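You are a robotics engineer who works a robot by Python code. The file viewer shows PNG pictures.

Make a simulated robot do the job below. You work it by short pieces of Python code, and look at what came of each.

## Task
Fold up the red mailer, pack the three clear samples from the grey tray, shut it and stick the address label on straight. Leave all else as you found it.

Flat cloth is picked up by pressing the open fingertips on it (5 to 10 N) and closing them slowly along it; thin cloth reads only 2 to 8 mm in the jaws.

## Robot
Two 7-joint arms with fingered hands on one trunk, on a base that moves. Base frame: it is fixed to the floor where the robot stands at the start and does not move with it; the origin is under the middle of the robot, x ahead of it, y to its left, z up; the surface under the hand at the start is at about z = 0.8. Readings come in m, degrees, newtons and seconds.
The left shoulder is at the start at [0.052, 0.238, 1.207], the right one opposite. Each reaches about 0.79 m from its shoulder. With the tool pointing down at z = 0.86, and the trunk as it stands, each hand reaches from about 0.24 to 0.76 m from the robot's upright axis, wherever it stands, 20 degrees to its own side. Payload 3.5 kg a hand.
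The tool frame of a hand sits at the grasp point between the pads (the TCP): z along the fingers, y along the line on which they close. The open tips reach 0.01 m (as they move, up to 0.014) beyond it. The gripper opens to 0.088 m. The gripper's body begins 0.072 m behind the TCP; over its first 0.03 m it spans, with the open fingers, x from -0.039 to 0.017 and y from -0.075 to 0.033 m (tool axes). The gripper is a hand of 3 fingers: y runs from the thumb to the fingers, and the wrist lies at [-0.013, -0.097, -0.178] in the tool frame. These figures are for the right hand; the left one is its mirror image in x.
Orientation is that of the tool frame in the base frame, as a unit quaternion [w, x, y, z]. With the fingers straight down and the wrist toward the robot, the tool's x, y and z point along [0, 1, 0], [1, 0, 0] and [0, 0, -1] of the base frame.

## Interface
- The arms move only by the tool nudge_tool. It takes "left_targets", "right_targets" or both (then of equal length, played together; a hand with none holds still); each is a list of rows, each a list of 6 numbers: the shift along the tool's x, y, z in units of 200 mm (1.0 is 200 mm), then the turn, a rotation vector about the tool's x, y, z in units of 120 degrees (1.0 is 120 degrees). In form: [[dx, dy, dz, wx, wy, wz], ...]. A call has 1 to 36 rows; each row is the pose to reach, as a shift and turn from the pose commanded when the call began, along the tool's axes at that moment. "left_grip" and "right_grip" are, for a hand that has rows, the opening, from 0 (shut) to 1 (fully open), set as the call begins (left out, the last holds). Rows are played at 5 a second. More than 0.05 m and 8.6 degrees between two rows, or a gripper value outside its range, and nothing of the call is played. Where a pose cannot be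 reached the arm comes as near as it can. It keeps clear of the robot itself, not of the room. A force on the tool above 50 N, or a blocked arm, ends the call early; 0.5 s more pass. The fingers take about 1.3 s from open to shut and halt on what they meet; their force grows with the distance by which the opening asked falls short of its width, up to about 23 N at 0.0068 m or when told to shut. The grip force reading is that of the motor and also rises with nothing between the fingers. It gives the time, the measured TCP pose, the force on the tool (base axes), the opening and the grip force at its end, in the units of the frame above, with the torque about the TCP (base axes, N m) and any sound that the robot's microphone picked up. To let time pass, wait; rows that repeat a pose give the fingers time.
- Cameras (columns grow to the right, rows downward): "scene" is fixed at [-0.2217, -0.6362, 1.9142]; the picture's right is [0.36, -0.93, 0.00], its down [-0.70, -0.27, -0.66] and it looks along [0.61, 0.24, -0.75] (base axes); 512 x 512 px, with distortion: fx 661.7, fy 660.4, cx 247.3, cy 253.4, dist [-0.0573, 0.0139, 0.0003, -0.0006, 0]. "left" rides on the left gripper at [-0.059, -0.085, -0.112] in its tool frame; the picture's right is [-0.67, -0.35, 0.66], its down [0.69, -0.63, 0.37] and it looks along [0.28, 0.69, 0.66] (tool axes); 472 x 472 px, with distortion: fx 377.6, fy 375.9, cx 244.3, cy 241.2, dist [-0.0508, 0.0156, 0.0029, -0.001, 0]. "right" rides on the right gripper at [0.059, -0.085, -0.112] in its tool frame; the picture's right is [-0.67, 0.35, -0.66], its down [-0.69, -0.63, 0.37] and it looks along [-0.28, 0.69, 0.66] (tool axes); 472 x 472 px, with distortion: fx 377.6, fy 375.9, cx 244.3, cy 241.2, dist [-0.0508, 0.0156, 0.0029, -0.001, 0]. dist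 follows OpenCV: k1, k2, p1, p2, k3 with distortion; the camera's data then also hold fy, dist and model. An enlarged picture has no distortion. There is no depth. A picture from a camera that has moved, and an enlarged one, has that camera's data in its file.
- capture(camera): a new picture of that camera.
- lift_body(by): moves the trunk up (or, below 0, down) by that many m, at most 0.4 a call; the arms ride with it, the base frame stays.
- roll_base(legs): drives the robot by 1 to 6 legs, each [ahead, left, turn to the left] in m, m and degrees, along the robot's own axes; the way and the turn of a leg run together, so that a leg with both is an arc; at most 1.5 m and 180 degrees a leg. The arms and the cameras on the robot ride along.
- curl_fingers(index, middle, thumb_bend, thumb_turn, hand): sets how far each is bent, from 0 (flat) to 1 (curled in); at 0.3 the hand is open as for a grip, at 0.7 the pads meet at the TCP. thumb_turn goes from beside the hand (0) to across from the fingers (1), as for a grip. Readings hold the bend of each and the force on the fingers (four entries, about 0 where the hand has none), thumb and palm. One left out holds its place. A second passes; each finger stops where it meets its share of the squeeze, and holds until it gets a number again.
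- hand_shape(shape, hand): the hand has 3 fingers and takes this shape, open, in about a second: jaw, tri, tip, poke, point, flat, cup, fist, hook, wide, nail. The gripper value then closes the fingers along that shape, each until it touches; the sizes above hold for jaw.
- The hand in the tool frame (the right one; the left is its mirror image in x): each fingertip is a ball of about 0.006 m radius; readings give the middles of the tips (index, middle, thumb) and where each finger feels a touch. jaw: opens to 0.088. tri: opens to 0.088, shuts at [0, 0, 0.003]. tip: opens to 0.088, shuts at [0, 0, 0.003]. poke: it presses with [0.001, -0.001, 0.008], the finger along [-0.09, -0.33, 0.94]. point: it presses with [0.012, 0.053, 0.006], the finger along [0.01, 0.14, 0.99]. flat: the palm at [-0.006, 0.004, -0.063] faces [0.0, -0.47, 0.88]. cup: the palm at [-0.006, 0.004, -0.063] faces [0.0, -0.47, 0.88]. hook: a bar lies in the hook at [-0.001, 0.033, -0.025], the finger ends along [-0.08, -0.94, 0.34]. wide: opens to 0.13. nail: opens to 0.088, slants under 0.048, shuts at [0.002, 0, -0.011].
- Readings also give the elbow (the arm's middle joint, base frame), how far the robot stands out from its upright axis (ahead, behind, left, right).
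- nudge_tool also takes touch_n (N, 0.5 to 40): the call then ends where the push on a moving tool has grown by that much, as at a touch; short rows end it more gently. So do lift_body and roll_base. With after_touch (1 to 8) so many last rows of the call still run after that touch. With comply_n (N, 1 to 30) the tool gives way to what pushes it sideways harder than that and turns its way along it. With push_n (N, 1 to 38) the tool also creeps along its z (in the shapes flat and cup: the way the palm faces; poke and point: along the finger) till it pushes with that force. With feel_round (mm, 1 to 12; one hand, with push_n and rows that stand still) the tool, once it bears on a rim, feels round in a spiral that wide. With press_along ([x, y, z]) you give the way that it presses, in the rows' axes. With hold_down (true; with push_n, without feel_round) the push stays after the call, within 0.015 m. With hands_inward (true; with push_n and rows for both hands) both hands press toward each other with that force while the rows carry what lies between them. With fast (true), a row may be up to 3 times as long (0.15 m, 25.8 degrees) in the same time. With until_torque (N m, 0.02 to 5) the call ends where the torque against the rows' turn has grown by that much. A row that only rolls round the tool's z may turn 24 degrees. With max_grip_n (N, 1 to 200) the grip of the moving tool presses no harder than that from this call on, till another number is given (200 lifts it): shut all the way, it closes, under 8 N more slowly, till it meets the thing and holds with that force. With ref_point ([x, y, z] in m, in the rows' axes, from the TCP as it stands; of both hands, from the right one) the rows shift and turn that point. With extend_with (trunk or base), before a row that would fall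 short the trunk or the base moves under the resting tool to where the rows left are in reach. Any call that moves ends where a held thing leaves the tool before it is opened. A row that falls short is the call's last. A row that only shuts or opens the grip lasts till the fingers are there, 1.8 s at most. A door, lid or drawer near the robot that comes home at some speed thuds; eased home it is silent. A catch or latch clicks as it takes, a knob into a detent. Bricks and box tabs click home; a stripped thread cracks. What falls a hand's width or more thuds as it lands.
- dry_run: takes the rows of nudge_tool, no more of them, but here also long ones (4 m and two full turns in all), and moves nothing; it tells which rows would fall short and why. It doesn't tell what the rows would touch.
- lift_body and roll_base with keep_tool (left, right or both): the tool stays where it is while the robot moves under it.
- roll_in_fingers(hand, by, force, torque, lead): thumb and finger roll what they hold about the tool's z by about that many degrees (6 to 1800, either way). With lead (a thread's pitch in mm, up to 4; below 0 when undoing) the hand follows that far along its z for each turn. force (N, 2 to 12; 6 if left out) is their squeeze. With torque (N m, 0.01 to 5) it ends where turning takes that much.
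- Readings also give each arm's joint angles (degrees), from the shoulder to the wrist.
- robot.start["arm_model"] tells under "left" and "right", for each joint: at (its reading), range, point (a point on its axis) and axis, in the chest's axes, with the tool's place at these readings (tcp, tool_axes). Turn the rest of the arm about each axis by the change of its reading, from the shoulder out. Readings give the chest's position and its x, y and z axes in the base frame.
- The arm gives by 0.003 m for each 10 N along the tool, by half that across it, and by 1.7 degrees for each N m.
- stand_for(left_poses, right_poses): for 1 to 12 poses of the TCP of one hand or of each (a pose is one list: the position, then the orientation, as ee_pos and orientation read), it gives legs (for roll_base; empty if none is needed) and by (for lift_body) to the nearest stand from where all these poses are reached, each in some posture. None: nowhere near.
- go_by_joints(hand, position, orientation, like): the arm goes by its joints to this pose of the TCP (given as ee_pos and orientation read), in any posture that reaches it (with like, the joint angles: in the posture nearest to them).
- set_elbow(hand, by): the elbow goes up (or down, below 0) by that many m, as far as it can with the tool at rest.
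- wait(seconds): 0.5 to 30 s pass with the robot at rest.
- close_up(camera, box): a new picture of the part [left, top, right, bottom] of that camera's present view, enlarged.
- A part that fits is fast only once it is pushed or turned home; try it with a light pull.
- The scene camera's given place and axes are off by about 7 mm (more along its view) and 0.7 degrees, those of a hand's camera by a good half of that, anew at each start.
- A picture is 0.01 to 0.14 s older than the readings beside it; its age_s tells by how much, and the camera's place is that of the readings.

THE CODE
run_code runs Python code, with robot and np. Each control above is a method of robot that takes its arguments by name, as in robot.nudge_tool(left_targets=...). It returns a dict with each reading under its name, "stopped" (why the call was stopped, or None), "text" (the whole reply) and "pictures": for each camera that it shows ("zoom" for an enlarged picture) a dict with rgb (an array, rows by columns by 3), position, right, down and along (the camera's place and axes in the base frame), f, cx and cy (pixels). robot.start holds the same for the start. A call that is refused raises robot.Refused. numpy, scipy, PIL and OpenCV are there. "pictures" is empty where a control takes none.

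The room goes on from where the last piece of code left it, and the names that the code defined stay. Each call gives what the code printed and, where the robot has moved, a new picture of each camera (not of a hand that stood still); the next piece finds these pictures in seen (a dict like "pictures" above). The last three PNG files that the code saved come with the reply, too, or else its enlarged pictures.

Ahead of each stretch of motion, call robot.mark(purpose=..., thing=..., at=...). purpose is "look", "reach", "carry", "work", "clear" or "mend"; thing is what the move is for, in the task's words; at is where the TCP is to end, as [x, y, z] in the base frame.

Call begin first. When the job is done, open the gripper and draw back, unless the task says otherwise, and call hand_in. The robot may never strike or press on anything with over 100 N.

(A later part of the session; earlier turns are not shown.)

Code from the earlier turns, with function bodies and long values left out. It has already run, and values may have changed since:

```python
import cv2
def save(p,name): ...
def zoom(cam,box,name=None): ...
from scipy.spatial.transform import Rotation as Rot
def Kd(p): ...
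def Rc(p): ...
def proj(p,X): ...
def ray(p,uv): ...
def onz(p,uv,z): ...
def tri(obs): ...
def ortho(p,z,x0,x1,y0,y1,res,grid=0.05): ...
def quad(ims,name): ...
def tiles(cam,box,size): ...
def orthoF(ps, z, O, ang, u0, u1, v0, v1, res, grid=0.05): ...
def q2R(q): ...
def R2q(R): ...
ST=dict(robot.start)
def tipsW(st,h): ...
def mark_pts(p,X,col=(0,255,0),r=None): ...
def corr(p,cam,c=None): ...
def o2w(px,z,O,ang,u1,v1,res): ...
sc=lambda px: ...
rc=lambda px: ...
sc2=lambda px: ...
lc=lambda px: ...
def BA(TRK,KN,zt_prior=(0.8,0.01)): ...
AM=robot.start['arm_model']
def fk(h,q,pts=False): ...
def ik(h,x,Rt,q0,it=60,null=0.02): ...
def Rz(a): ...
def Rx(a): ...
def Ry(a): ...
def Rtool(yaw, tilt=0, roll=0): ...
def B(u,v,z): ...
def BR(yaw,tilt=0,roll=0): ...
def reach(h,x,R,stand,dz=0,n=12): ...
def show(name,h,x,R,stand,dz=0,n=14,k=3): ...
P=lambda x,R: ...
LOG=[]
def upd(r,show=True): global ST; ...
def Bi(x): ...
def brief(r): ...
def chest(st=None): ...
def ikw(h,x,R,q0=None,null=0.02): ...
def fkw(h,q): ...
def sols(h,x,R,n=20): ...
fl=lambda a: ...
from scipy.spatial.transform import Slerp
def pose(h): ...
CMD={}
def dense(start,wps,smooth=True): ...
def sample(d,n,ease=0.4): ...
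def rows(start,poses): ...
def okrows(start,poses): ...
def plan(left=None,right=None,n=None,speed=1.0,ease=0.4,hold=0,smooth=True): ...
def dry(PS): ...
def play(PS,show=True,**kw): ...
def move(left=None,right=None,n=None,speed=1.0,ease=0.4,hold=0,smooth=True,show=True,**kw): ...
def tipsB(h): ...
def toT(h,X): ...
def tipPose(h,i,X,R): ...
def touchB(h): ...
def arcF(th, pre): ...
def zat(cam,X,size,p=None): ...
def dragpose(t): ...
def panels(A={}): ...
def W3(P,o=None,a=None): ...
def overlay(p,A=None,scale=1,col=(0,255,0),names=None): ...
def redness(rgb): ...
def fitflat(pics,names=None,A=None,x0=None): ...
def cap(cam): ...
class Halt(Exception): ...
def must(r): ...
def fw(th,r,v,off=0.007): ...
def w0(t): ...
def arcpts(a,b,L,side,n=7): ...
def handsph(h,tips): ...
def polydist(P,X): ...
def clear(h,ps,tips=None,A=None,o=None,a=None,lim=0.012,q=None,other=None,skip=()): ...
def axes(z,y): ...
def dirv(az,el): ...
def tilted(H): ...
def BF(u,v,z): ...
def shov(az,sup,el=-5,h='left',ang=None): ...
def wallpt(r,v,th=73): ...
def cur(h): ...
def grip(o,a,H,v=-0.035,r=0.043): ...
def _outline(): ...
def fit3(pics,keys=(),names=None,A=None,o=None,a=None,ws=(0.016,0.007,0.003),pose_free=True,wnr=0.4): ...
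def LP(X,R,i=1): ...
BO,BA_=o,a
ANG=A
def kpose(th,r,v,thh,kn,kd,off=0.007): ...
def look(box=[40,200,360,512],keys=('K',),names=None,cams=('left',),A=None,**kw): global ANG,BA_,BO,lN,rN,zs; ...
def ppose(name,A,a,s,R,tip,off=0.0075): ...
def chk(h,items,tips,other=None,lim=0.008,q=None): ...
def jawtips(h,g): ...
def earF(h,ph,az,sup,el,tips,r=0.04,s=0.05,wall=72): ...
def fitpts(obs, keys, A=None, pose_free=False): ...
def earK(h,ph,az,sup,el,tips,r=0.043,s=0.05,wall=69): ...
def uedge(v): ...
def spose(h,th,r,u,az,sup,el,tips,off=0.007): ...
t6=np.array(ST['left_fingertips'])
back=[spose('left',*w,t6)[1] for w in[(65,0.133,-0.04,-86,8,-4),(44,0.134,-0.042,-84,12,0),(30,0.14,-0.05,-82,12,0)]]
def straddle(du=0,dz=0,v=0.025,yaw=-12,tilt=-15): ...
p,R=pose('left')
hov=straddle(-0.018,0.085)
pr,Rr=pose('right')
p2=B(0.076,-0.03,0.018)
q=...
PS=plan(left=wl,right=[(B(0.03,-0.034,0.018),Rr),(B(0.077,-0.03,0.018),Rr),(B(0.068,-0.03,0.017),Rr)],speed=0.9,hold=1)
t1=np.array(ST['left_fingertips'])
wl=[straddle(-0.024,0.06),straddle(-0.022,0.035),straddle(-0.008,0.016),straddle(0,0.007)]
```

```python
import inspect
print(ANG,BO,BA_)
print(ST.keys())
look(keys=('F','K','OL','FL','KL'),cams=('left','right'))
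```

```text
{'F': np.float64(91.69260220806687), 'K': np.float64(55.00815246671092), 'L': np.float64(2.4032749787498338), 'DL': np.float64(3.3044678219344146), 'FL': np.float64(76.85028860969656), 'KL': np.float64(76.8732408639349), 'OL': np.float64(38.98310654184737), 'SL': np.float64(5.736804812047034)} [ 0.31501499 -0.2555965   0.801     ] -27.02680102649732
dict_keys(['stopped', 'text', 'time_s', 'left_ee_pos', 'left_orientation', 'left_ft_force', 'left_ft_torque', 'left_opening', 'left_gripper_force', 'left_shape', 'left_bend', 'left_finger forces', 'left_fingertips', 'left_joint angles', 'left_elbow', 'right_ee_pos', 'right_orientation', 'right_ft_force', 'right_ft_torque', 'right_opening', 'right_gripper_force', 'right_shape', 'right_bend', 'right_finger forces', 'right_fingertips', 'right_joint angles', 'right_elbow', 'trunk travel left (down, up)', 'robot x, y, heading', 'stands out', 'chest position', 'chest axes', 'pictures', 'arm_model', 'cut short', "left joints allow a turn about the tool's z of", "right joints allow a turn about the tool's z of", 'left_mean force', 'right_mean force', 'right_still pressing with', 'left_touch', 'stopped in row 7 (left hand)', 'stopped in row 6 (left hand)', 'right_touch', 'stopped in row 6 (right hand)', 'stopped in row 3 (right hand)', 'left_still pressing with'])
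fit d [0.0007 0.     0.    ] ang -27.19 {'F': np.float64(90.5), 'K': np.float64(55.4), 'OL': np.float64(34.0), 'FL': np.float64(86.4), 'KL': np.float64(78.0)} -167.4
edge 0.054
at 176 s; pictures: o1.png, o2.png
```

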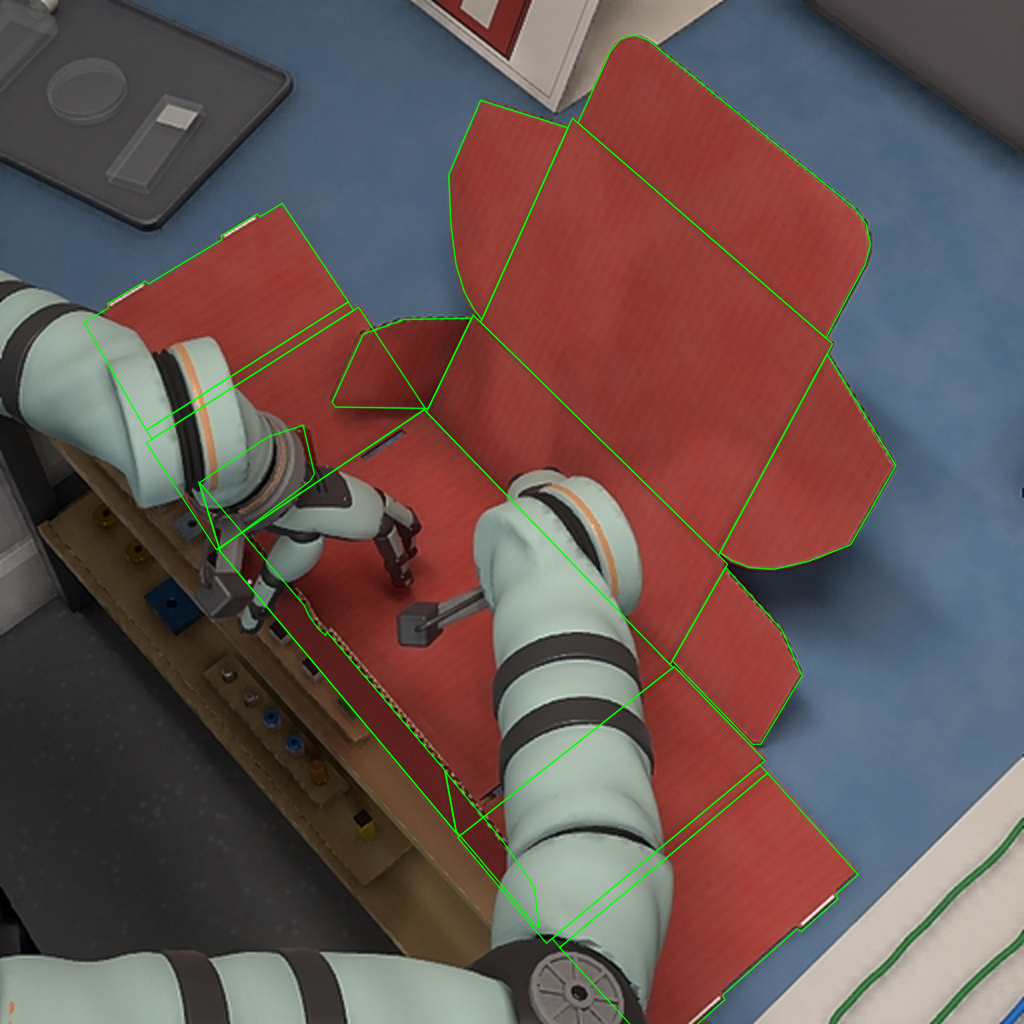

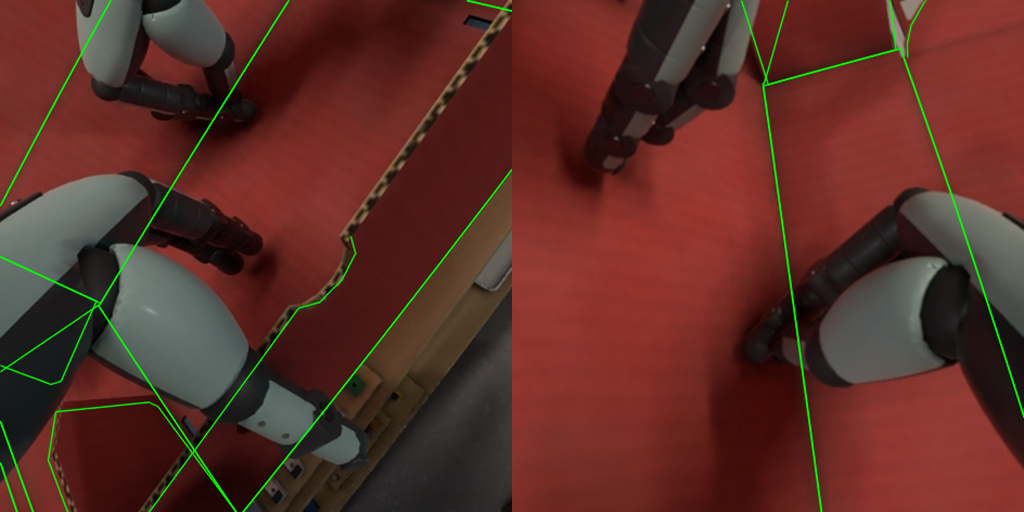

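```python
for h in ['left','right']:
    print(h,ST[h+'_fingertips'],ST[h+'_bend'],ST[h+'_opening'],ST[h+'_ft_force'],ST.get(h+'_touch'));print(tipsB(h).round(4))
seenb=set()
for l in LOG:
    for h in ['left','right']:
        if h+'_shape' in l:
            k=(h,l[h+'_shape'],round(l[h+'_opening'],2))
            if k not in seenb:
                seenb.add(k);print(k,l[h+'_bend'],l[h+'_fingertips'])
print(LOG[-1]['text'])
```

```text
left [[-0.0049, 0.0494, 0.0015], [0.0093, 0.05, 0.0036], [0.0019, -0.0382, 0.0037]] [0.31, 0.3, 0.35, 0.99] 0.0811 [-2.1, 2.0, 2.8] [None, None, [-0.0013, -0.0283, -0.0309]]
[[-0.0136  0.0164  0.0271]
 [-0.0108  0.0303  0.0249]
 [-0.0957  0.0402  0.0476]]
right [[0.0026, -0.0071, 0.001], [-0.0089, 0.0033, 0.0015], [-0.0014, 0.0044, -0.0006]] [0.74, 0.72, 0.7, 1.0] 0.0 [-1.0, -1.1, 11.3] [None, [-0.0081, 0.037, -0.0278], None]
[[ 0.0503 -0.0351  0.0087]
 [ 0.0658 -0.0336  0.0082]
 [ 0.0604 -0.0282  0.0103]]
('left', 'jaw', 0.09) [0.3, 0.3, 0.3, 0.97] [[-0.0047, 0.0497, 0.003], [0.009, 0.0501, 0.0036], [0.0003, -0.0503, 0.0011]]
('right', 'jaw', 0.09) [0.3, 0.3, 0.3, 0.97] [[0.0052, 0.0491, 0.002], [-0.0084, 0.0496, 0.0023], [-0.0001, -0.0498, 0.0009]]
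('left', 'nail', 0.09) [0.31, 0.9, 0.33, 0.97] [[0.0, 0.048, 0.0025], [0.0083, -0.0028, -0.0351], [0.0003, -0.0503, 0.0011]]
('left', 'nail', 0.04) [0.63, 0.93, 0.42, 1.0] [[-0.0005, 0.0234, -0.0109], [0.0083, -0.0037, -0.0391], [-0.0017, -0.0236, -0.0117]]
('right', 'jaw', 0.01) [0.68, 0.67, 0.64, 1.0] [[0.0053, 0.008, 0.0044], [-0.0096, 0.0095, 0.0033], [-0.0005, -0.0125, 0.0033]]
('left', 'fingers', 0.01) [0.88, 0.93, 0.42, 1.0] [[-0.0046, -0.0059, -0.0313], [0.0083, -0.0037, -0.0391], [-0.0001, -0.0245, -0.0121]]
('right', 'jaw', 0.0) [0.72, 0.72, 0.75, 1.0] [[0.0052, -0.0022, 0.0021], [-0.0088, 0.0006, 0.0026], [-0.0027, 0.0009, -0.0011]]
('right', 'wide', 0.12) [0.16, 0.19, 0.0, 1.0] [[0.005, 0.067, -0.0089], [-0.0087, 0.0661, -0.0079], [-0.0013, -0.0675, -0.0097]]
('right', 'wide', 0.13) [0.13, 0.15, 0.0, 1.0] [[0.0049, 0.0701, -0.0117], [-0.009, 0.0716, -0.0109], [0.0002, -0.0705, -0.013]]
('right', 'fingers', 0.13) [0.03, 0.11, 0.0, 1.0] [[0.0087, 0.0764, -0.0166], [-0.0095, 0.0762, -0.0097], [0.0002, -0.0705, -0.013]]
('right', 'fingers', 0.14) [0.01, 0.05, 0.0, 1.0] [[0.0093, 0.0794, -0.0179], [-0.0062, 0.0842, -0.0141], [-0.0014, -0.0713, -0.0129]]
('left', 'fingers', 0.02) [0.93, 0.93, 0.4, 1.0] [[-0.0045, -0.0118, -0.0383], [0.0083, -0.0037, -0.0391], [-0.0006, -0.026, -0.0105]]
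('right', 'wide', 0.09) [0.32, 0.31, 0.38, 0.98] [[0.005, 0.0485, 0.0027], [-0.0091, 0.0488, 0.0025], [-0.0001, -0.0536, -0.0003]]
('right', 'wide', 0.07) [0.42, 0.34, 0.37, 0.98] [[0.0042, 0.0378, 0.0033], [-0.0095, 0.0461, 0.0027], [0.0003, -0.0465, 0.0014]]
('right', 'wide', 0.0) [0.74, 0.71, 0.72, 1.0] [[0.0045, -0.0051, 0.0006], [-0.0089, 0.0075, -0.0003], [-0.0023, 0.0037, -0.0028]]
('right', 'wide', 0.05) [0.49, 0.49, 0.49, 1.0] [[0.0051, 0.0282, 0.0033], [-0.0082, 0.0293, 0.0028], [-0.0002, -0.0299, 0.0026]]
('left', 'jaw', 0.08) [0.33, 0.33, 0.3, 0.97] [[-0.0053, 0.0459, 0.0027], [0.0089, 0.0457, 0.0037], [-0.0006, -0.0494, 0.0024]]
('right', 'wide', 0.01) [0.64, 0.65, 0.64, 1.0] [[0.005, 0.0126, 0.003], [-0.0095, 0.0107, 0.0022], [0.0008, -0.0136, 0.0036]]
('right', 'wide', 0.03) [0.55, 0.55, 0.56, 1.0] [[0.0049, 0.0226, 0.0025], [-0.0085, 0.0225, 0.0029], [-0.0014, -0.023, 0.003]]
('left', 'jaw', 0.05) [0.47, 0.46, 0.46, 1.0] [[-0.0049, 0.0314, 0.0033], [0.0095, 0.032, 0.0032], [0.0004, -0.0327, 0.0034]]
time_s: 175.9
left_ee_pos: [0.2772, -0.2016, 0.8423]
left_orientation: [-0.117, 0.894, 0.429, -0.057]
left_ft_force: [-2.1, 2.0, 2.8]
left_mean force: [-6.67, 3.51, 15.77]
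left_still pressing with: 14
left_ft_torque: [-0.02, -0.05, 0.01]
left_opening: 0.0811
left_gripper_force: 0.0
left_shape: jaw
left_bend: [0.31, 0.3, 0.35, 0.99]
left_finger forces: [0.1, 0.0, 0.0, 0.1, 4.2, 0.0]
left_fingertips: [[-0.0049, 0.0494, 0.0015], [0.0093, 0.05, 0.0036], [0.0019, -0.0382, 0.0037]]
left_touch: [-, -, [-0.0013, -0.0283, -0.0309]]
left_joint angles: [49.7, 15.3, -58.8, 97.5, 63.6, -110.9, 96.2]
left_elbow: [0.2828, 0.1223, 1.0005]
right_ee_pos: [0.3519, -0.3093, 0.8107]
right_orientation: [0.002, 0.526, 0.851, 0.0]
right_ft_force: [-1.0, -1.1, 11.3]
right_mean force: [0.96, -2.06, 12.55]
right_still pressing with: 12
right_ft_torque: [-0.05, -0.01, 0.01]
right_opening: 0.0
right_gripper_force: 14.8
right_shape: wide
right_bend: [0.74, 0.72, 0.7, 1.0]
right_finger forces: [0.0, 0.0, 0.1, 0.0, 0.1, 0.0]
right_fingertips: [[0.0026, -0.0071, 0.001], [-0.0089, 0.0033, 0.0015], [-0.0014, 0.0044, -0.0006]]
right_joint angles: [54.9, 43.7, -68.0, 86.3, 74.5, -44.5, 14.7]
right_elbow: [0.0145, -0.4721, 1.074]
left joints allow a turn about the tool's z of: [140.0, -50.0]
trunk travel left (down, up): [-0.278, 0.176]
robot x, y, heading: [-0.0744, -0.0011, -24.5]
stands out: [0.553, 0.257, 0.32, 0.457]
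chest position: [-0.0786, 0.0004, 1.2032]
chest axes: [[0.9057, -0.4154, -0.0845], [0.4169, 0.9089, 0.0006], [0.0766, -0.0357, 0.9964]]
at 176 s; pictures: none, as the robot has not moved
```

```python
r=robot.capture(camera='left');print(r['text']);print({k:v for k,v in r['pictures']['left'].items() if k!='rgb'})
p0,R0=pose('left')
print('cam pred',p0+R0@np.array([-0.059,-0.085,-0.112]))
tl=jawtips('left',1.0)
for du in(-0.008,-0.012,-0.016):
  for F in (90,85):
    ps=(p0+Rz(BA_)@np.array([du,0.002,-0.0155]),R0)
    print(du,F,clear('left',ps,tl,{**ANG,'F':F}))
print('now',clear('left',(p0,R0),tl,{**ANG,'F':91}))
```

```text
taken
{'position': array([ 0.1987, -0.2139,  0.9697]), 'right': array([-0.8146, -0.2066, -0.5419]), 'down': array([-0.1206,  0.9743, -0.19  ]), 'along': array([ 0.5673, -0.0894, -0.8186]), 'f': 377.6, 'cx': 244.3, 'cy': 241.2, 'fy': 375.9, 'dist': array([-0.0508,  0.0156,  0.0029, -0.001 ,  0.    ]), 'model': 'radial', 'age_s': 0.026}
cam pred [ 0.1988965  -0.21418861  0.97253091]
-0.008 90 {'indextip-base': 2, 'middletip-base': 2, 'thumb-F': 5, 'indextip-table': 5, 'middletip-table': 4}
-0.008 85 {'indextip-base': 2, 'middletip-base': 2, 'thumb-F': 2, 'indextip-table': 5, 'middletip-table': 4}
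-0.012 90 {'indextip-base': 2, 'middletip-base': 2, 'thumb-F': 8, 'indextip-table': 5, 'middletip-table': 4}
-0.012 85 {'indextip-base': 2, 'middletip-base': 2, 'thumb-F': 4, 'indextip-table': 5, 'middletip-table': 4}
-0.016 90 {'indextip-base': 2, 'middletip-base': 2, 'thumb-F': 9, 'indextip-table': 5, 'middletip-table': 4}
-0.016 85 {'indextip-base': 2, 'middletip-base': 2, 'thumb-F': 6, 'indextip-table': 5, 'middletip-table': 4}
now {}
at 176 s; pictures: none, as the robot has not moved
```

```python
p0,R0=pose('left');p0=p0+np.array([0,0,-0.0028])
N,C,Rr=handsph('left',ST['left_fingertips']);X=p0+C@R0.T
tch=p0+R0@np.array([-0.0013,-0.0283,-0.0309])
z1=zat('scene',tch,90);z2=zat('left',tch,300)
def drawsph(p,X,Rr,N,sel=('thumb','thumbtip')):
    im=np.ascontiguousarray(p['rgb']).copy()
    for n,x,r in zip(N,X,Rr):
        if n in sel:
            u=proj(p,x)[0];cv2.circle(im,(int(u[0]),int(u[1])),int(r*p['f']/((x-p['position'])@p['along'])),(255,255,0),1)
    return {**p,'rgb':im}
quad([z1,z2,mark_pts({**z1,'rgb':overlay(drawsph(z1,X,Rr,N),names=['F'])},tch,(0,255,255)),mark_pts({**z2,'rgb':overlay(drawsph(z2,X,Rr,N),names=['F'])},tch,(0,255,255))],'a.png')
```

```text
at 176 s; pictures: a.png
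```

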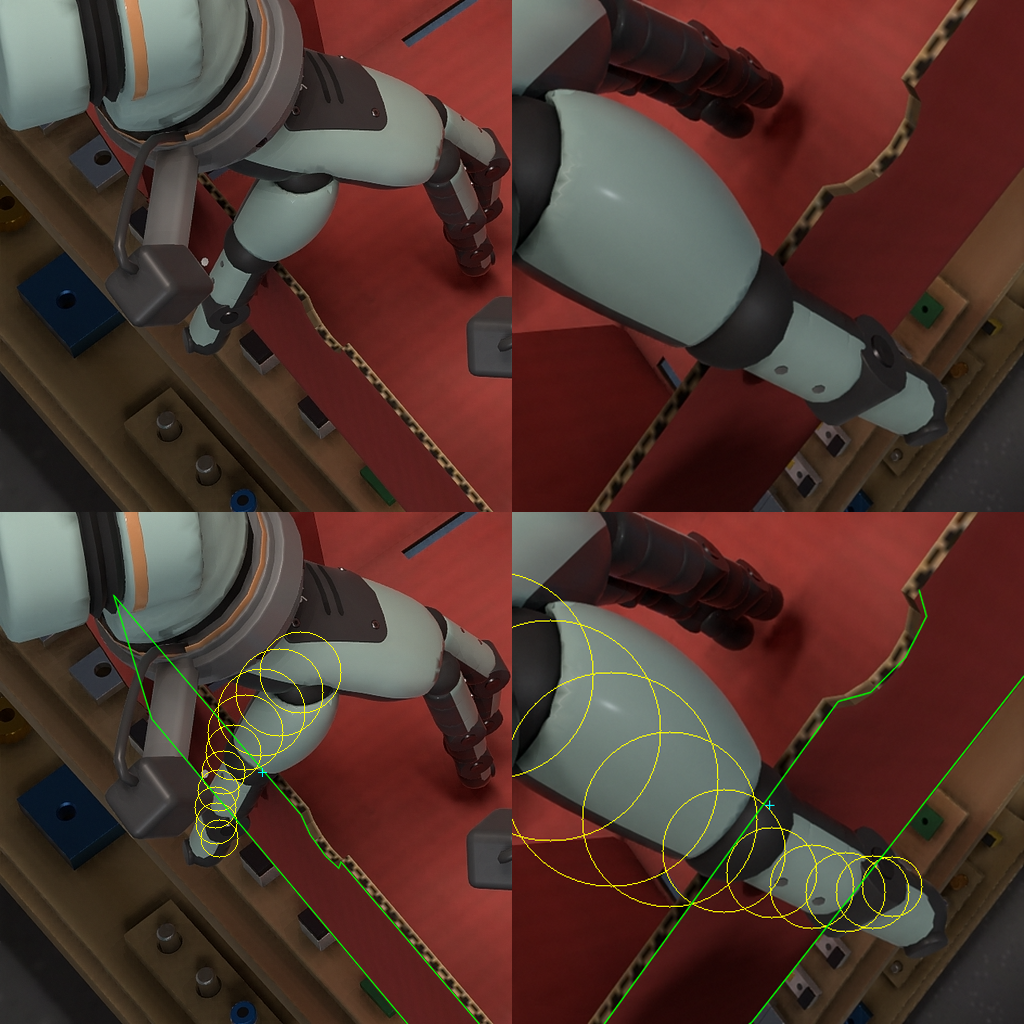

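```python
for nm,a,b in (('mcp',(243,262),(232,308)),('ip',(220,312),(355,368)),('tip',(205,337),(404,410)),('fat',(290,218),(120,228))):
    Xx,e=tri([(z1,np.array(a)*z1['rgb'].shape[0]/512),(z2,np.array(b)*z2['rgb'].shape[0]/512)]);print(nm,(R0.T@(Xx-p0)).round(4),e,Bi(Xx).round(4))
    # with x fixed to ~0 in tool frame from the hand camera
    v=ray(z2,np.array(b)*z2['rgb'].shape[0]/512)[0];o=R0.T@(z2['position']-p0);d=R0.T@v;t=(-0.002-o[0])/d[0];print('   x=-0.002:',(o+t*d).round(4),'px->m',t*(v@z2['along'])/z2['f']*z2['rgb'].shape[0]/512)
```

```text
mcp [-0.0117 -0.0418 -0.0509] [array([-2. , -3.8]), array([ 8. , -5.5])] [-0.088   0.0248  0.0985]
   x=-0.002: [-0.002  -0.0337 -0.0401] px->m 0.00015581615495791526
ip [-0.0014 -0.0405 -0.0101] [array([ 0.8, -1.6]), array([2.7, 1. ])] [-0.0951  0.0366  0.0587]
   x=-0.002: [-0.002  -0.0409 -0.012 ] px->m 0.0001774328060833505
tip [ 0.0052 -0.0421  0.0127] [array([-2.7,  1.2]), array([-2.5, -4. ])] [-0.101   0.0446  0.0371]
   x=-0.002: [-0.002  -0.0481 -0.002 ] px->m 0.00017995871795660956
fat [-0.0067 -0.0259 -0.0609] [array([-4.6, -5.9]), array([ 12. , -10.6])] [-0.0694  0.0261  0.1041]
   x=-0.002: [-0.002  -0.0235 -0.0592] px->m 0.00014697070739234933
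at 176 s; pictures: none, as the robot has not moved
```

```python
def handsph(h,tips):
    m=np.array([-1,1,1.]) if h=='left' else np.ones(3);t=np.array(tips)*m;S=[]
    for nm,a,i in(('index',[0.002,0.026,-0.066],0),('middle',[-0.013,0.026,-0.068],1)):
        P=arcpts(np.array(a),t[i],0.074,1,9)
        S+=[(nm if j<7 else nm+'tip',p,0.008 if j<5 else 0.006) for j,p in enumerate(P)]
    a=np.array([0.003,-0.012,-0.080]);L=max(0.0885,np.linalg.norm(t[2]-a)+1e-4)
    P=arcpts(a,t[2],L,-1,12)
    S+=[('thumb' if j<10 else 'thumbtip',p,r) for j,(p,r) in enumerate(zip(P,[.012,.014,.015,.015,.013,.010,.009,.008,.008,.008,.007,.0062]))]
    for s in np.linspace(0,1,5):
        for x in(0.003,-0.014): S.append(('palm',np.array([x,0.016,-0.073])*(1-s)+s*np.array([x-0.004,-0.035,-0.104]),0.012+0.006*s))
    for s,r in((0,0.034),(0.33,0.034),(0.66,0.04),(1,0.047)): S.append(('wrist',np.array([-0.013,-0.055,-0.122])*(1-s)+s*np.array([-0.013,-0.097,-0.178]),r))
    S+=[('cam',np.array([0.062,-0.093,-0.120]),0.017),('cam',np.array([0.035,-0.075,-0.122]),0.011)]
    return [s[0] for s in S],np.array([s[1]*m for s in S]),np.array([s[2] for s in S])
WIDE=np.array([[0.0049,0.0701,-0.0117],[-0.009,0.0716,-0.0109],[0.0002,-0.0705,-0.013]])
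def widetips(h,op):
    xs=[0,0.01,0.03,0.05,0.088,0.122,0.13]
    yi=[0.006,0.012,0.0225,0.029,0.0495,0.0665,0.071];zi=[0.003,0.003,0.0027,0.003,0.0025,-0.0085,-0.0113]
    yi=[0.006,0.0115,0.021,0.031,0.0495,0.0665,0.071]
    zt=[0.003,0.0035,0.003,0.0028,0.001,-0.0097,-0.013]
    y=np.interp(op,xs,yi);z=np.interp(op,xs,zi)
    t=np.array([[0.005,y,z],[-0.009,y,z],[0,-y-0.0005,np.interp(op,xs,zt)]])
    if h=='left': t[:,0]*=-1
    return t
print('now',clear('left',(p0,R0),jawtips('left',1),{**ANG,'F':91}))
tw=widetips('left',0.13)
def straddle2(u,tilt,v=0.03,yaw=-12,dz=0):
    R=BR(yaw,tilt);return (B(u,v,0.0088+dz)-R@((tw[0]+tw[1])/2),R)
q=np.array(ST['left_joint angles'])
for tilt in(-15,-22,-28):
    for u in(0,-0.005,-0.010,-0.015):
        ps=straddle2(u,tilt);qq,e=ikw('left',*ps,q)
        print(tilt,u,Bi(ps[0]).round(3),qq.round().astype(int),round(e,4),clear('left',ps,tw,{**ANG,'F':90},lim=0.01,other=('right',pose('right'),None)))
print(AM['left']['range'])
```

```text
now {'thumb-F': -3}
-15 0 [-0.07   0.043  0.016] [  47   17  -61   98   59 -106   94] 0.0 {'indextip-base': 1, 'middletip-base': 1, 'thumb-F': -9, 'indextip-table': 3, 'middletip-table': 3}
-15 -0.005 [-0.075  0.043  0.016] [  46   17  -61   99   59 -107   95] 0.0 {'indextip-base': 1, 'middletip-base': 1, 'thumb-F': -5, 'indextip-table': 3, 'middletip-table': 3}
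-15 -0.01 [-0.08   0.043  0.016] [  46   17  -62  100   59 -108   96] 0.0 {'indextip-base': 1, 'middletip-base': 1, 'thumb-F': -4, 'indextip-table': 3, 'middletip-table': 3}
-15 -0.015 [-0.085  0.043  0.016] [  45   17  -62  101   59 -108   97] 0.0 {'indextip-base': 1, 'middletip-base': 1, 'thumb-F': 0, 'palm-F': 8, 'indextip-table': 3, 'middletip-table': 3}
-22 0 [-0.069  0.043  0.025] [  49   15  -58   93   70 -111   93] 0.0 {'indextip-base': 1, 'middletip-base': 1, 'thumb-F': -2, 'indextip-table': 3, 'middletip-table': 3}
-22 -0.005 [-0.074  0.043  0.025] [  49   15  -59   94   70 -112   94] 0.0 {'indextip-base': 1, 'middletip-base': 1, 'thumb-F': 0, 'indextip-table': 3, 'middletip-table': 3}
-22 -0.01 [-0.079  0.043  0.025] [  48   16  -59   95   70 -113   95] 0.0 {'indextip-base': 1, 'middletip-base': 1, 'thumb-F': 0, 'indextip-table': 3, 'middletip-table': 3}
-22 -0.015 [-0.084  0.043  0.025] [  48   16  -59   96   70 -113   96] 0.0 {'indextip-base': 1, 'middletip-base': 1, 'thumb-F': 2, 'indextip-table': 3, 'middletip-table': 3}
-28 0 [-0.067  0.042  0.032] [  52   14  -56   88   78 -115   93] 0.0 {'indextip-base': 1, 'middletip-base': 1, 'thumb-F': 7, 'indextip-table': 3, 'middletip-table': 3}
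-28 -0.005 [-0.072  0.042  0.032] [  51   14  -57   89   78 -116   94] 0.0 {'indextip-base': 1, 'middletip-base': 1, 'thumb-F': 7, 'indextip-table': 3, 'middletip-table': 3}
-28 -0.01 [-0.077  0.042  0.032] [  51   14  -57   91   78 -116   95] 0.0 {'indextip-base': 1, 'middletip-base': 1, 'thumb-F': 7, 'indextip-table': 3, 'middletip-table': 3}
-28 -0.015 [-0.082  0.042  0.032] [  50   14  -57   92   78 -117   96] 0.0 {'indextip-base': 1, 'middletip-base': 1, 'thumb-F': 7, 'indextip-table': 3, 'middletip-table': 3}
[[-66.0, 170.0], [-23.0, 147.0], [-147.0, 147.0], [2.0, 144.0], [-164.0, 164.0], [-164.0, 164.0], [-172.0, 172.0]]
at 176 s; pictures: none, as the robot has not moved
```

```python
def mind(h,ps,tips,A,pan,parts=None):
    N,C,Rr=handsph(h,tips);X=ps[0]+C@ps[1].T;d=polydist(W3(panels(A)[pan]),X)-Rr
    if parts: d=np.where([n in parts for n in N],d,9)
    return d.min(),N[int(d.argmin())]
tj=jawtips('left',1.0);tm=np.vstack([widetips('left',0.125)[:2],tj[2:]])
for nm,t in(('jaw',tj),('open fingers',tm)):
  for tilt in(-10,-15,-20,-25):
    for u in np.arange(0,-0.06,-0.002):
        R=BR(-12,tilt);ps=(B(u,0.03,0.0078)-R@((t[0]+t[1])/2),R)
        d,n=mind('left',ps,t,{**ANG,'F':88},'F')
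        if d>-0.0015: print(nm,tilt,'tips u',round(u,3),'tcp',Bi(ps[0]).round(3),round(d,4),n,clear('left',ps,t,{**ANG,'F':88},lim=0.01));break
```

```text
jaw -10 tips u -0.038 tcp [-0.086  0.038  0.019] -0.0004 thumb {'indextip-base': 0, 'middletip-base': -1, 'thumb-F': 0, 'palm-F': 9, 'indextip-table': 2, 'middletip-table': 2}
jaw -15 tips u -0.04 tcp [-0.087  0.038  0.023] -0.0009 thumb {'indextip-base': 0, 'middletip-base': -1, 'thumb-F': -1, 'indextip-table': 2, 'middletip-table': 1}
jaw -20 tips u -0.042 tcp [-0.087  0.038  0.027] -0.0012 thumb {'indextip-base': 0, 'middletip-base': -1, 'thumb-F': -1, 'indextip-table': 2, 'middletip-table': 1}
jaw -25 tips u -0.042 tcp [-0.085  0.037  0.031] -0.0008 thumb {'indextip-base': 0, 'middletip-base': -1, 'thumb-F': -1, 'indextip-table': 2, 'middletip-table': 1}
open fingers -15 tips u -0.026 tcp [-0.093  0.042  0.016] -0.0004 thumb {'indextip-base': 0, 'middletip-base': 0, 'thumb-F': 0, 'palm-F': 5, 'indextip-table': 2, 'middletip-table': 2}
open fingers -20 tips u -0.026 tcp [-0.092  0.042  0.022] -0.0014 thumb {'indextip-base': 0, 'middletip-base': 0, 'thumb-F': -1, 'indextip-table': 2, 'middletip-table': 2}
open fingers -25 tips u -0.028 tcp [-0.093  0.042  0.028] -0.0007 thumb {'indextip-base': 0, 'middletip-base': 0, 'thumb-F': -1, 'indextip-table': 2, 'middletip-table': 2}
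at 176 s; pictures: none, as the robot has not moved
```

```python
A0={**ANG,'F':73,'K':55.4,'FL':77,'KL':77,'OL':36}
ts=jawtips('left',0)
for yaw in(-20,-40,-55):
    ps=(B(0.008,0.04,0.0105),BR(yaw));qq,e=ikw('left',*ps)
    print(yaw,qq.round().astype(int),round(e,4),clear('left',ps,ts,A0,lim=0.03,q=qq,other=('right',pose('right'),None)))
HL=(B(0.008,0.04,0.0105),BR(-40))
ANGs=dict(ANG);ANG=A0
tr=widetips('right',0.053)
FLp=[(-17,-70,4,-18),(15,-72,4,-18),(45,-76,6,-18),(75,-82,8,-18),(105,-88,8,-20),(128,-94,8,-22),(148,-98,8,-24)]
KLp=[(-22,-84,35,-12),(15,-86,35,-12),(45,-86,42,-12),(75,-84,52,-14),(105,-80,58,-16),(128,-76,60,-18),(150,-74,60,-20)]
FRi=[earF('right',*p,tr,wall=73) for p in FLp]
q=chk('right',FRi,tr,other=('left',HL,ts))
ANG={**A0,'FR':78}
KRi=[earK('right',*p,tr,wall=55.4) for p in KLp]
q=chk('right',KRi,tr,other=('left',HL,ts),q=q)
ANG=A0
print(AM['right']['range'])
```

```text
-20 [ 49  19 -63  90  41 -79  76] 0.0 {'index-base': 15, 'indextip-base': -1, 'middle-base': 17, 'middletip-base': -1, 'thumb-base': 11, 'thumbtip-base': -1, 'index-table': 17, 'indextip-table': 1, 'middle-table': 19, 'middletip-table': 1, 'thumb-table': 13, 'thumbtip-table': 1}
-40 [ 51  24 -63  88  51 -64  49] 0.0001 {'index-base': 15, 'indextip-base': -1, 'middle-base': 17, 'middletip-base': -1, 'thumb-base': 11, 'thumbtip-base': -1, 'index-table': 17, 'indextip-table': 1, 'middle-table': 19, 'middletip-table': 1, 'thumb-table': 13, 'thumbtip-table': 1}
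-55 [ 54  25 -64  85  64 -57  25] 0.0 {'index-base': 15, 'indextip-base': -1, 'middle-base': 17, 'middletip-base': -1, 'thumb-base': 11, 'thumbtip-base': -1, 'index-table': 17, 'indextip-table': 1, 'middle-table': 19, 'middletip-table': 1, 'thumb-table': 13, 'thumbtip-table': 1}
-17 [-0.082 -0.18   0.032] [ -6  62 -38 108  70  18  48] 0.0 {}
15 [-0.047 -0.184  0.04 ] [  3  65 -43 104  67  18  56] 0.0 {'thumb-FR': 8, 'thumbtip-FR': 0}
45 [-0.024 -0.173  0.043] [ 13  66 -51 101  63  17  66] 0.0 {'thumbtip-FR': 0}
75 [-0.012 -0.149  0.048] [ 24  67 -61  99  58  18  76] 0.0 {'thumbtip-FR': 0}
105 [-0.013 -0.12   0.053] [ 31  67 -67 100  54  16  80] 0.0 {'thumbtip-FR': 0}
128 [-0.023 -0.097  0.053] [ 38  67 -75 100  49  16  84] 0.0 {'thumbtip-FR': 0}
148 [-0.035 -0.082  0.049] [ 40  66 -78 102  47  14  85] 0.0 {'thumbtip-FR': 0}
-22 [ 0.095 -0.161  0.036] [  65   59 -108   73   47   30  132] 0.0 {'middle-table': 5, 'middletip-table': 4}
15 [ 0.061 -0.169  0.057] [  65   66 -108   84   47   29  129] 0.0 {'indextip-KR': 0, 'middle-KR': 4, 'middletip-KR': -2}
45 [ 0.043 -0.158  0.071] [  70   70 -111   92   50   22  135] 0.0 {'indextip-KR': 0, 'middletip-KR': -1}
75 [ 0.038 -0.136  0.084] [  78   70 -116   99   57   11  146] 0.0 {'indextip-KR': 0, 'middletip-KR': 0}
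105 [ 0.045 -0.107  0.09 ] [  73   69 -103  102   67   -6  150] 0.0 {'indextip-KR': 0, 'middletip-KR': 2}
128 [ 0.056 -0.086  0.087] [ 62  66 -86 103  64 -23 160] 0.0 {'indextip-KR': 0, 'middletip-KR': 2}
150 [ 0.068 -0.07   0.078] [ 61  61 -82 100  62 -29 166] 0.0 {'indextip-KR': 0, 'middletip-KR': 3}
[[-66.0, 170.0], [-23.0, 147.0], [-147.0, 147.0], [2.0, 144.0], [-164.0, 164.0], [-164.0, 164.0], [-172.0, 172.0]]
at 176 s; pictures: none, as the robot has not moved
```

```python
robot.mark(purpose='reach',thing='red mailer base (hold it down)',at=fl(HL[0]))
CMD.pop('left',None)
p0,R0=pose('left')
w=[(p0+Rz(BA_)@np.array([-0.004,0,0.03]),R0),(B(-0.045,0.036,0.102),BR(-20,-10)),(B(-0.005,0.045,0.095),BR(-32,-3))]
r=must(move(left=w,left_grip=1.0,speed=1.0))
CMD.pop('left',None)
r=must(move(left=[(B(0.008,0.042,0.05),BR(-40)),(B(0.008,0.04,0.017),BR(-40))],left_grip=0.0,n=8,max_grip_n=15))
r=move(left=[(B(0.008,0.04,0.0125),BR(-40))],n=3,hold=3,push_n=20,hold_down=True)
print(tipsB('left'))
look(keys=('F','K','OL','FL','KL'),cams=('left','right'))
```

```text
t 177.7 stopped: None
  left box [-0.0034  0.0449  0.0889] F [ 0.1 -0.3  0.7] op 0.0862 ff [0.0, 0.1, 0.1, 0.0, 0.0, 0.1] q [52, 23, -54, 101, 59, -91, 65]
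  right box [ 0.0566 -0.031   0.0097] F [-0.6 -2.1 12. ] op 0.0 ff [0.0, 0.1, 0.0, 0.0, 0.0, 0.0] q [55, 44, -68, 87, 74, -45, 15]
  | left joints allow a turn about the tool's z of: [130.0, -70.0]
  err left 0.0063 0.3 rows 5
t 179.7 stopped: None
  left box [0.0076 0.0408 0.018 ] F [ 0.5  0.4 -0.2] op 0.0327 ff [0.0, 0.0, 0.0, 0.0, 0.0, 0.0] q [47, 22, -57, 91, 51, -70, 46]
  right box [ 0.0566 -0.031   0.0096] F [ 0.1 -1.4 12.5] op 0.0 ff [0.0, 0.1, 0.0, 0.0, 0.0, 0.0] q [55, 44, -68, 86, 74, -45, 15]
  | left joints allow a turn about the tool's z of: [100.0, -80.0]
  err left 0.0013 0.2 rows 8
t 181.4 stopped: None
  left box [0.0058 0.0402 0.0129] F [-8.1  6.2 21.9] op 0.0 ff [0.1, 0.1, 0.0, 0.1, 21.2, 0.0] q [48, 22, -58, 89, 51, -69, 45]
  right box [ 0.0561 -0.0309  0.0097] F [ 4.6 -2.7 12.8] op 0.0 ff [0.1, 0.0, 0.1, 0.1, 0.0, 0.0] q [55, 44, -68, 86, 74, -44, 14]
  | left_mean force: [-2.71, 5.52, 23.1]
  | left_touch: [-, -, [-0.0027, -0.0163, 0.0108]]
  | right_mean force: [2.71, -3.47, 12.43]
  | left joints allow a turn about the tool's z of: [90.0, -70.0]
  err left 0.0022 0.7 rows 6
[[ 0.00093196  0.03814383  0.01144487]
 [ 0.01280294  0.0460549   0.01044736]
 [-0.00428896  0.04906071  0.00934635]]
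fit d [0.0002 0.0001 0.    ] ang -27.26 {'F': np.float64(73.7), 'K': np.float64(55.6), 'OL': np.float64(33.2), 'FL': np.float64(48.9), 'KL': np.float64(78.3)} -164.1
edge 0.0542
at 181 s; pictures: scene, left, o1.png, o2.png
```

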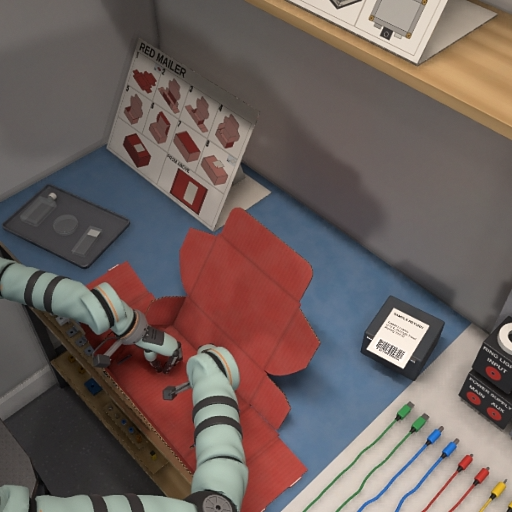

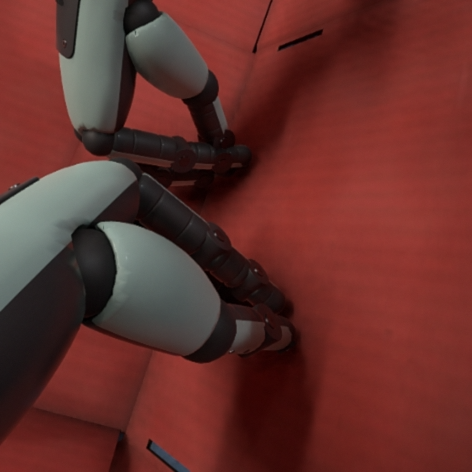

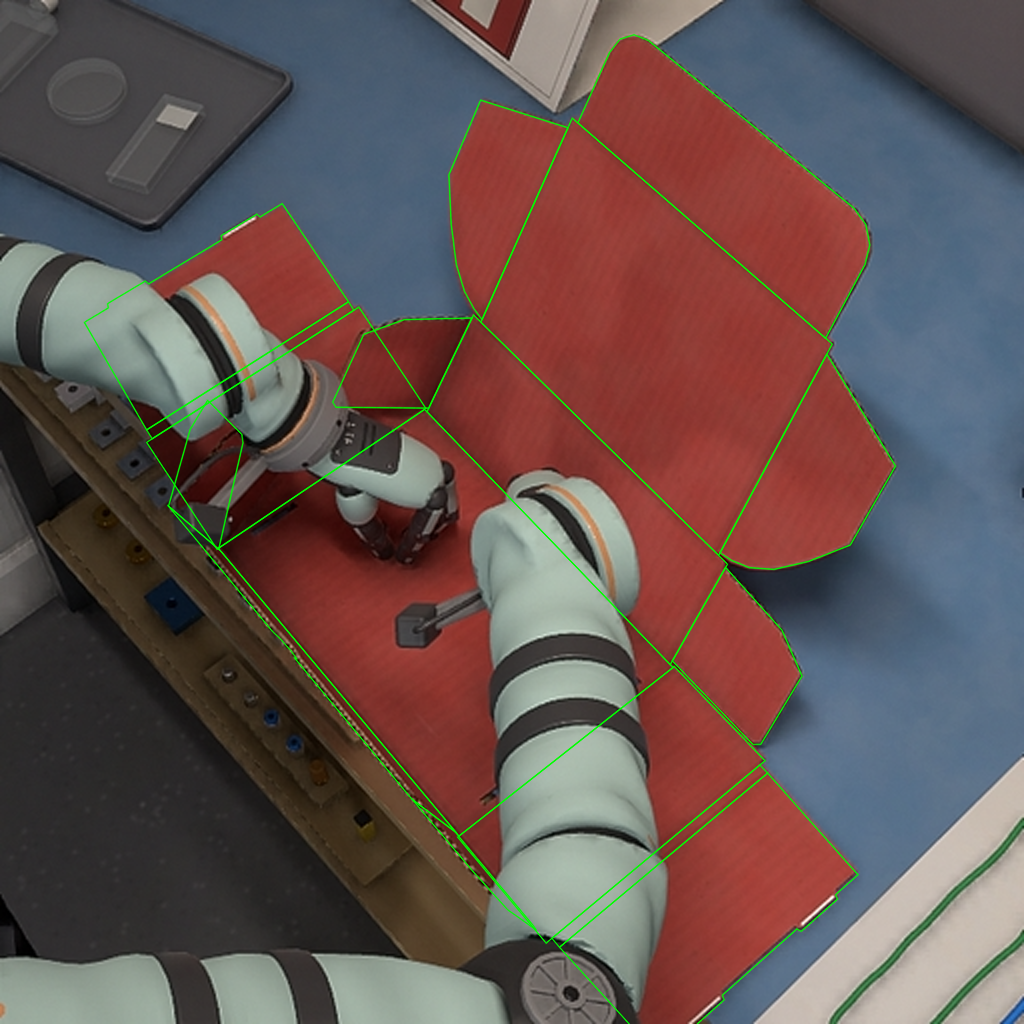

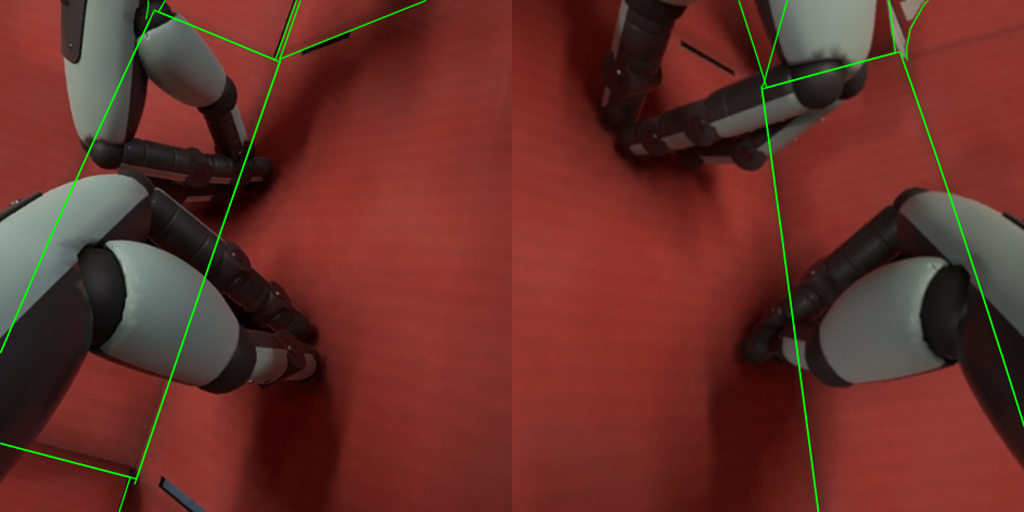

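```python
ANG.update(FL=77,OL=35,FR=0,KR=0)
tr=widetips('right',0.053)
FRi=[earF('right',*p,tr,wall=73.7) for p in FLp]
S0=FRi[0][1]
def chkpath(h,PS,tips,A=None,other=None,lim=0.012,q=None,every=1):
    q=np.array(ST[h+'_joint angles']) if q is None else q
    for i,ps in enumerate(PS):
        q,e=ikw(h,*ps,q)
        if i%every==0 or i==len(PS)-1: print(i,Bi(ps[0]).round(3),q.round().astype(int),round(e,3),clear(h,ps,tips,A,q=q,other=other,lim=lim))
    return q
CMD.pop('right',None)
p1,R1=pose('right')
def slerpR(Ra,Rb,t): return (Rot.from_matrix(Ra)*Rot.from_rotvec(t*(Rot.from_matrix(Ra).inv()*Rot.from_matrix(Rb)).as_rotvec())).as_matrix()
wR=[(p1+[0,0,0.03],R1),(B(0.02,-0.09,0.095),slerpR(R1,S0[1],0.2)),(B(-0.04,-0.19,0.11),slerpR(R1,S0[1],0.6)),(B(-0.09,-0.232,0.07),slerpR(R1,S0[1],0.95)),(B(-0.089,-0.21,0.04),S0[1]),S0]
PS=plan(right=wR,hold=1)
q=chkpath('right',PS['right'],tr,other=('left',pose('left'),None))
dry(PS)
```

```text
0 [ 0.056 -0.031  0.036] [ 57  46 -67  89  77 -47  17] 0.0 {'middletip-K': 8}
1 [ 0.053 -0.036  0.057] [ 56  49 -65  93  78 -47  20] 0.0 {}
2 [ 0.041 -0.055  0.077] [ 54  55 -63  99  79 -45  24] 0.0 {}
3 [ 0.026 -0.08   0.092] [ 50  61 -60 104  81 -41  26] 0.0 {}
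4 [ 0.014 -0.101  0.098] [ 45  66 -58 108  82 -35  27] 0.0 {}
5 [ 0.002 -0.122  0.102] [ 40  71 -55 110  84 -28  26] 0.0 {}
6 [-0.009 -0.143  0.106] [ 35  76 -53 112  89 -21  23] 0.0 {}
7 [-0.02  -0.164  0.108] [ 28  79 -50 113 100 -14  15] 0.0 {}
8 [-0.032 -0.181  0.11 ] [ 17  79 -41 113 113 -12   4] 0.0 {}
9 [-0.044 -0.194  0.11 ] [  5  77 -30 114 121 -12  -2] 0.0 {}
10 [-0.058 -0.207  0.106] [ -5  73 -21 114 126 -13  -5] 0.0 {}
11 [-0.072 -0.218  0.099] [-13  67 -14 114 130 -15  -6] 0.0 {}
12 [-0.083 -0.227  0.089] [-18  61 -10 113 132 -16  -7] 0.0 {}
13 [-0.089 -0.231  0.078] [-21  55  -8 112 133 -17  -7] 0.0 {}
14 [-0.09  -0.228  0.061] [-21  50  -8 110 133 -17  -7] 0.0 {}
15 [-0.088 -0.205  0.038] [-19  44 -11 108 131 -15  -8] 0.0 {}
16 [-0.081 -0.18   0.032] [-16  44 -16 108 127 -10  -8] 0.0 {}
17 [-0.081 -0.18   0.032] [-16  44 -16 108 126 -10  -7] 0.0 {}
dry: every row is in reach
right fingertips at the last pose, as now bent (base frame): [[0.157, -0.375, 0.83], [0.161, -0.383, 0.818], [0.162, -0.384, 0.825]]
at 181 s; pictures: scene
```

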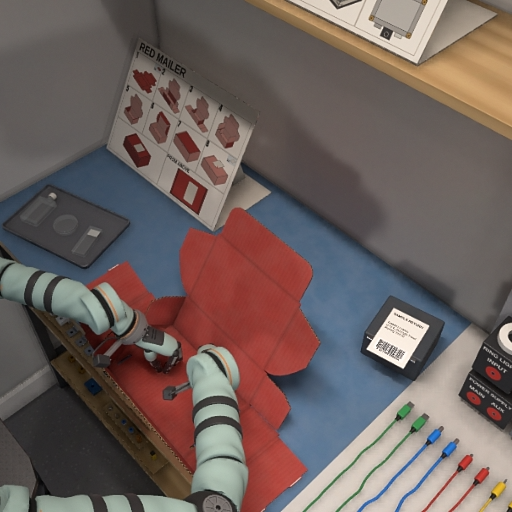

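```python
robot.mark(purpose='reach',thing='front right ear of the red mailer',at=fl(S0[0]))
r=must(move(right=wR[:4],right_grip=0.41))
CMD.pop('right',None)
print(ST['right_fingertips'])
look(keys=('F','K','FR','KR','OR'),cams=('right',))
```

```text
t 185.6 stopped: None
  left box [0.0056 0.04   0.0123] F [-4.8  4.5 19.6] op 0.0 ff [0.0, 0.0, 0.0, 0.0, 32.3, 0.1] q [47, 22, -58, 89, 51, -69, 45]
  right box [-0.0883 -0.233   0.0638] F [-0.7  0.8 -0.2] op 0.0532 ff [0.0, 0.1, 0.0, 0.0, 0.0, 0.0] q [-21, 52, -8, 110, 135, -18, -8]
  | left_touch: [-, -, [0.0001, -0.0087, 0.0075]]
  | right joints allow a turn about the tool's z of: [40.0, -80.0]
  err right 0.0065 0.4 rows 15
[[0.0048, 0.0318, 0.0039], [-0.0103, 0.0324, 0.0034], [-0.0008, -0.0331, 0.0024]]
fit d [ 0.0004 -0.0017  0.    ] ang -27.13 {'F': np.float64(74.3), 'K': np.float64(55.5), 'FR': np.float64(-0.7), 'KR': np.float64(0.1), 'OR': np.float64(2.6)} -196.9
edge 0.0545
at 186 s; pictures: scene, right, o1.png, o2.png
```

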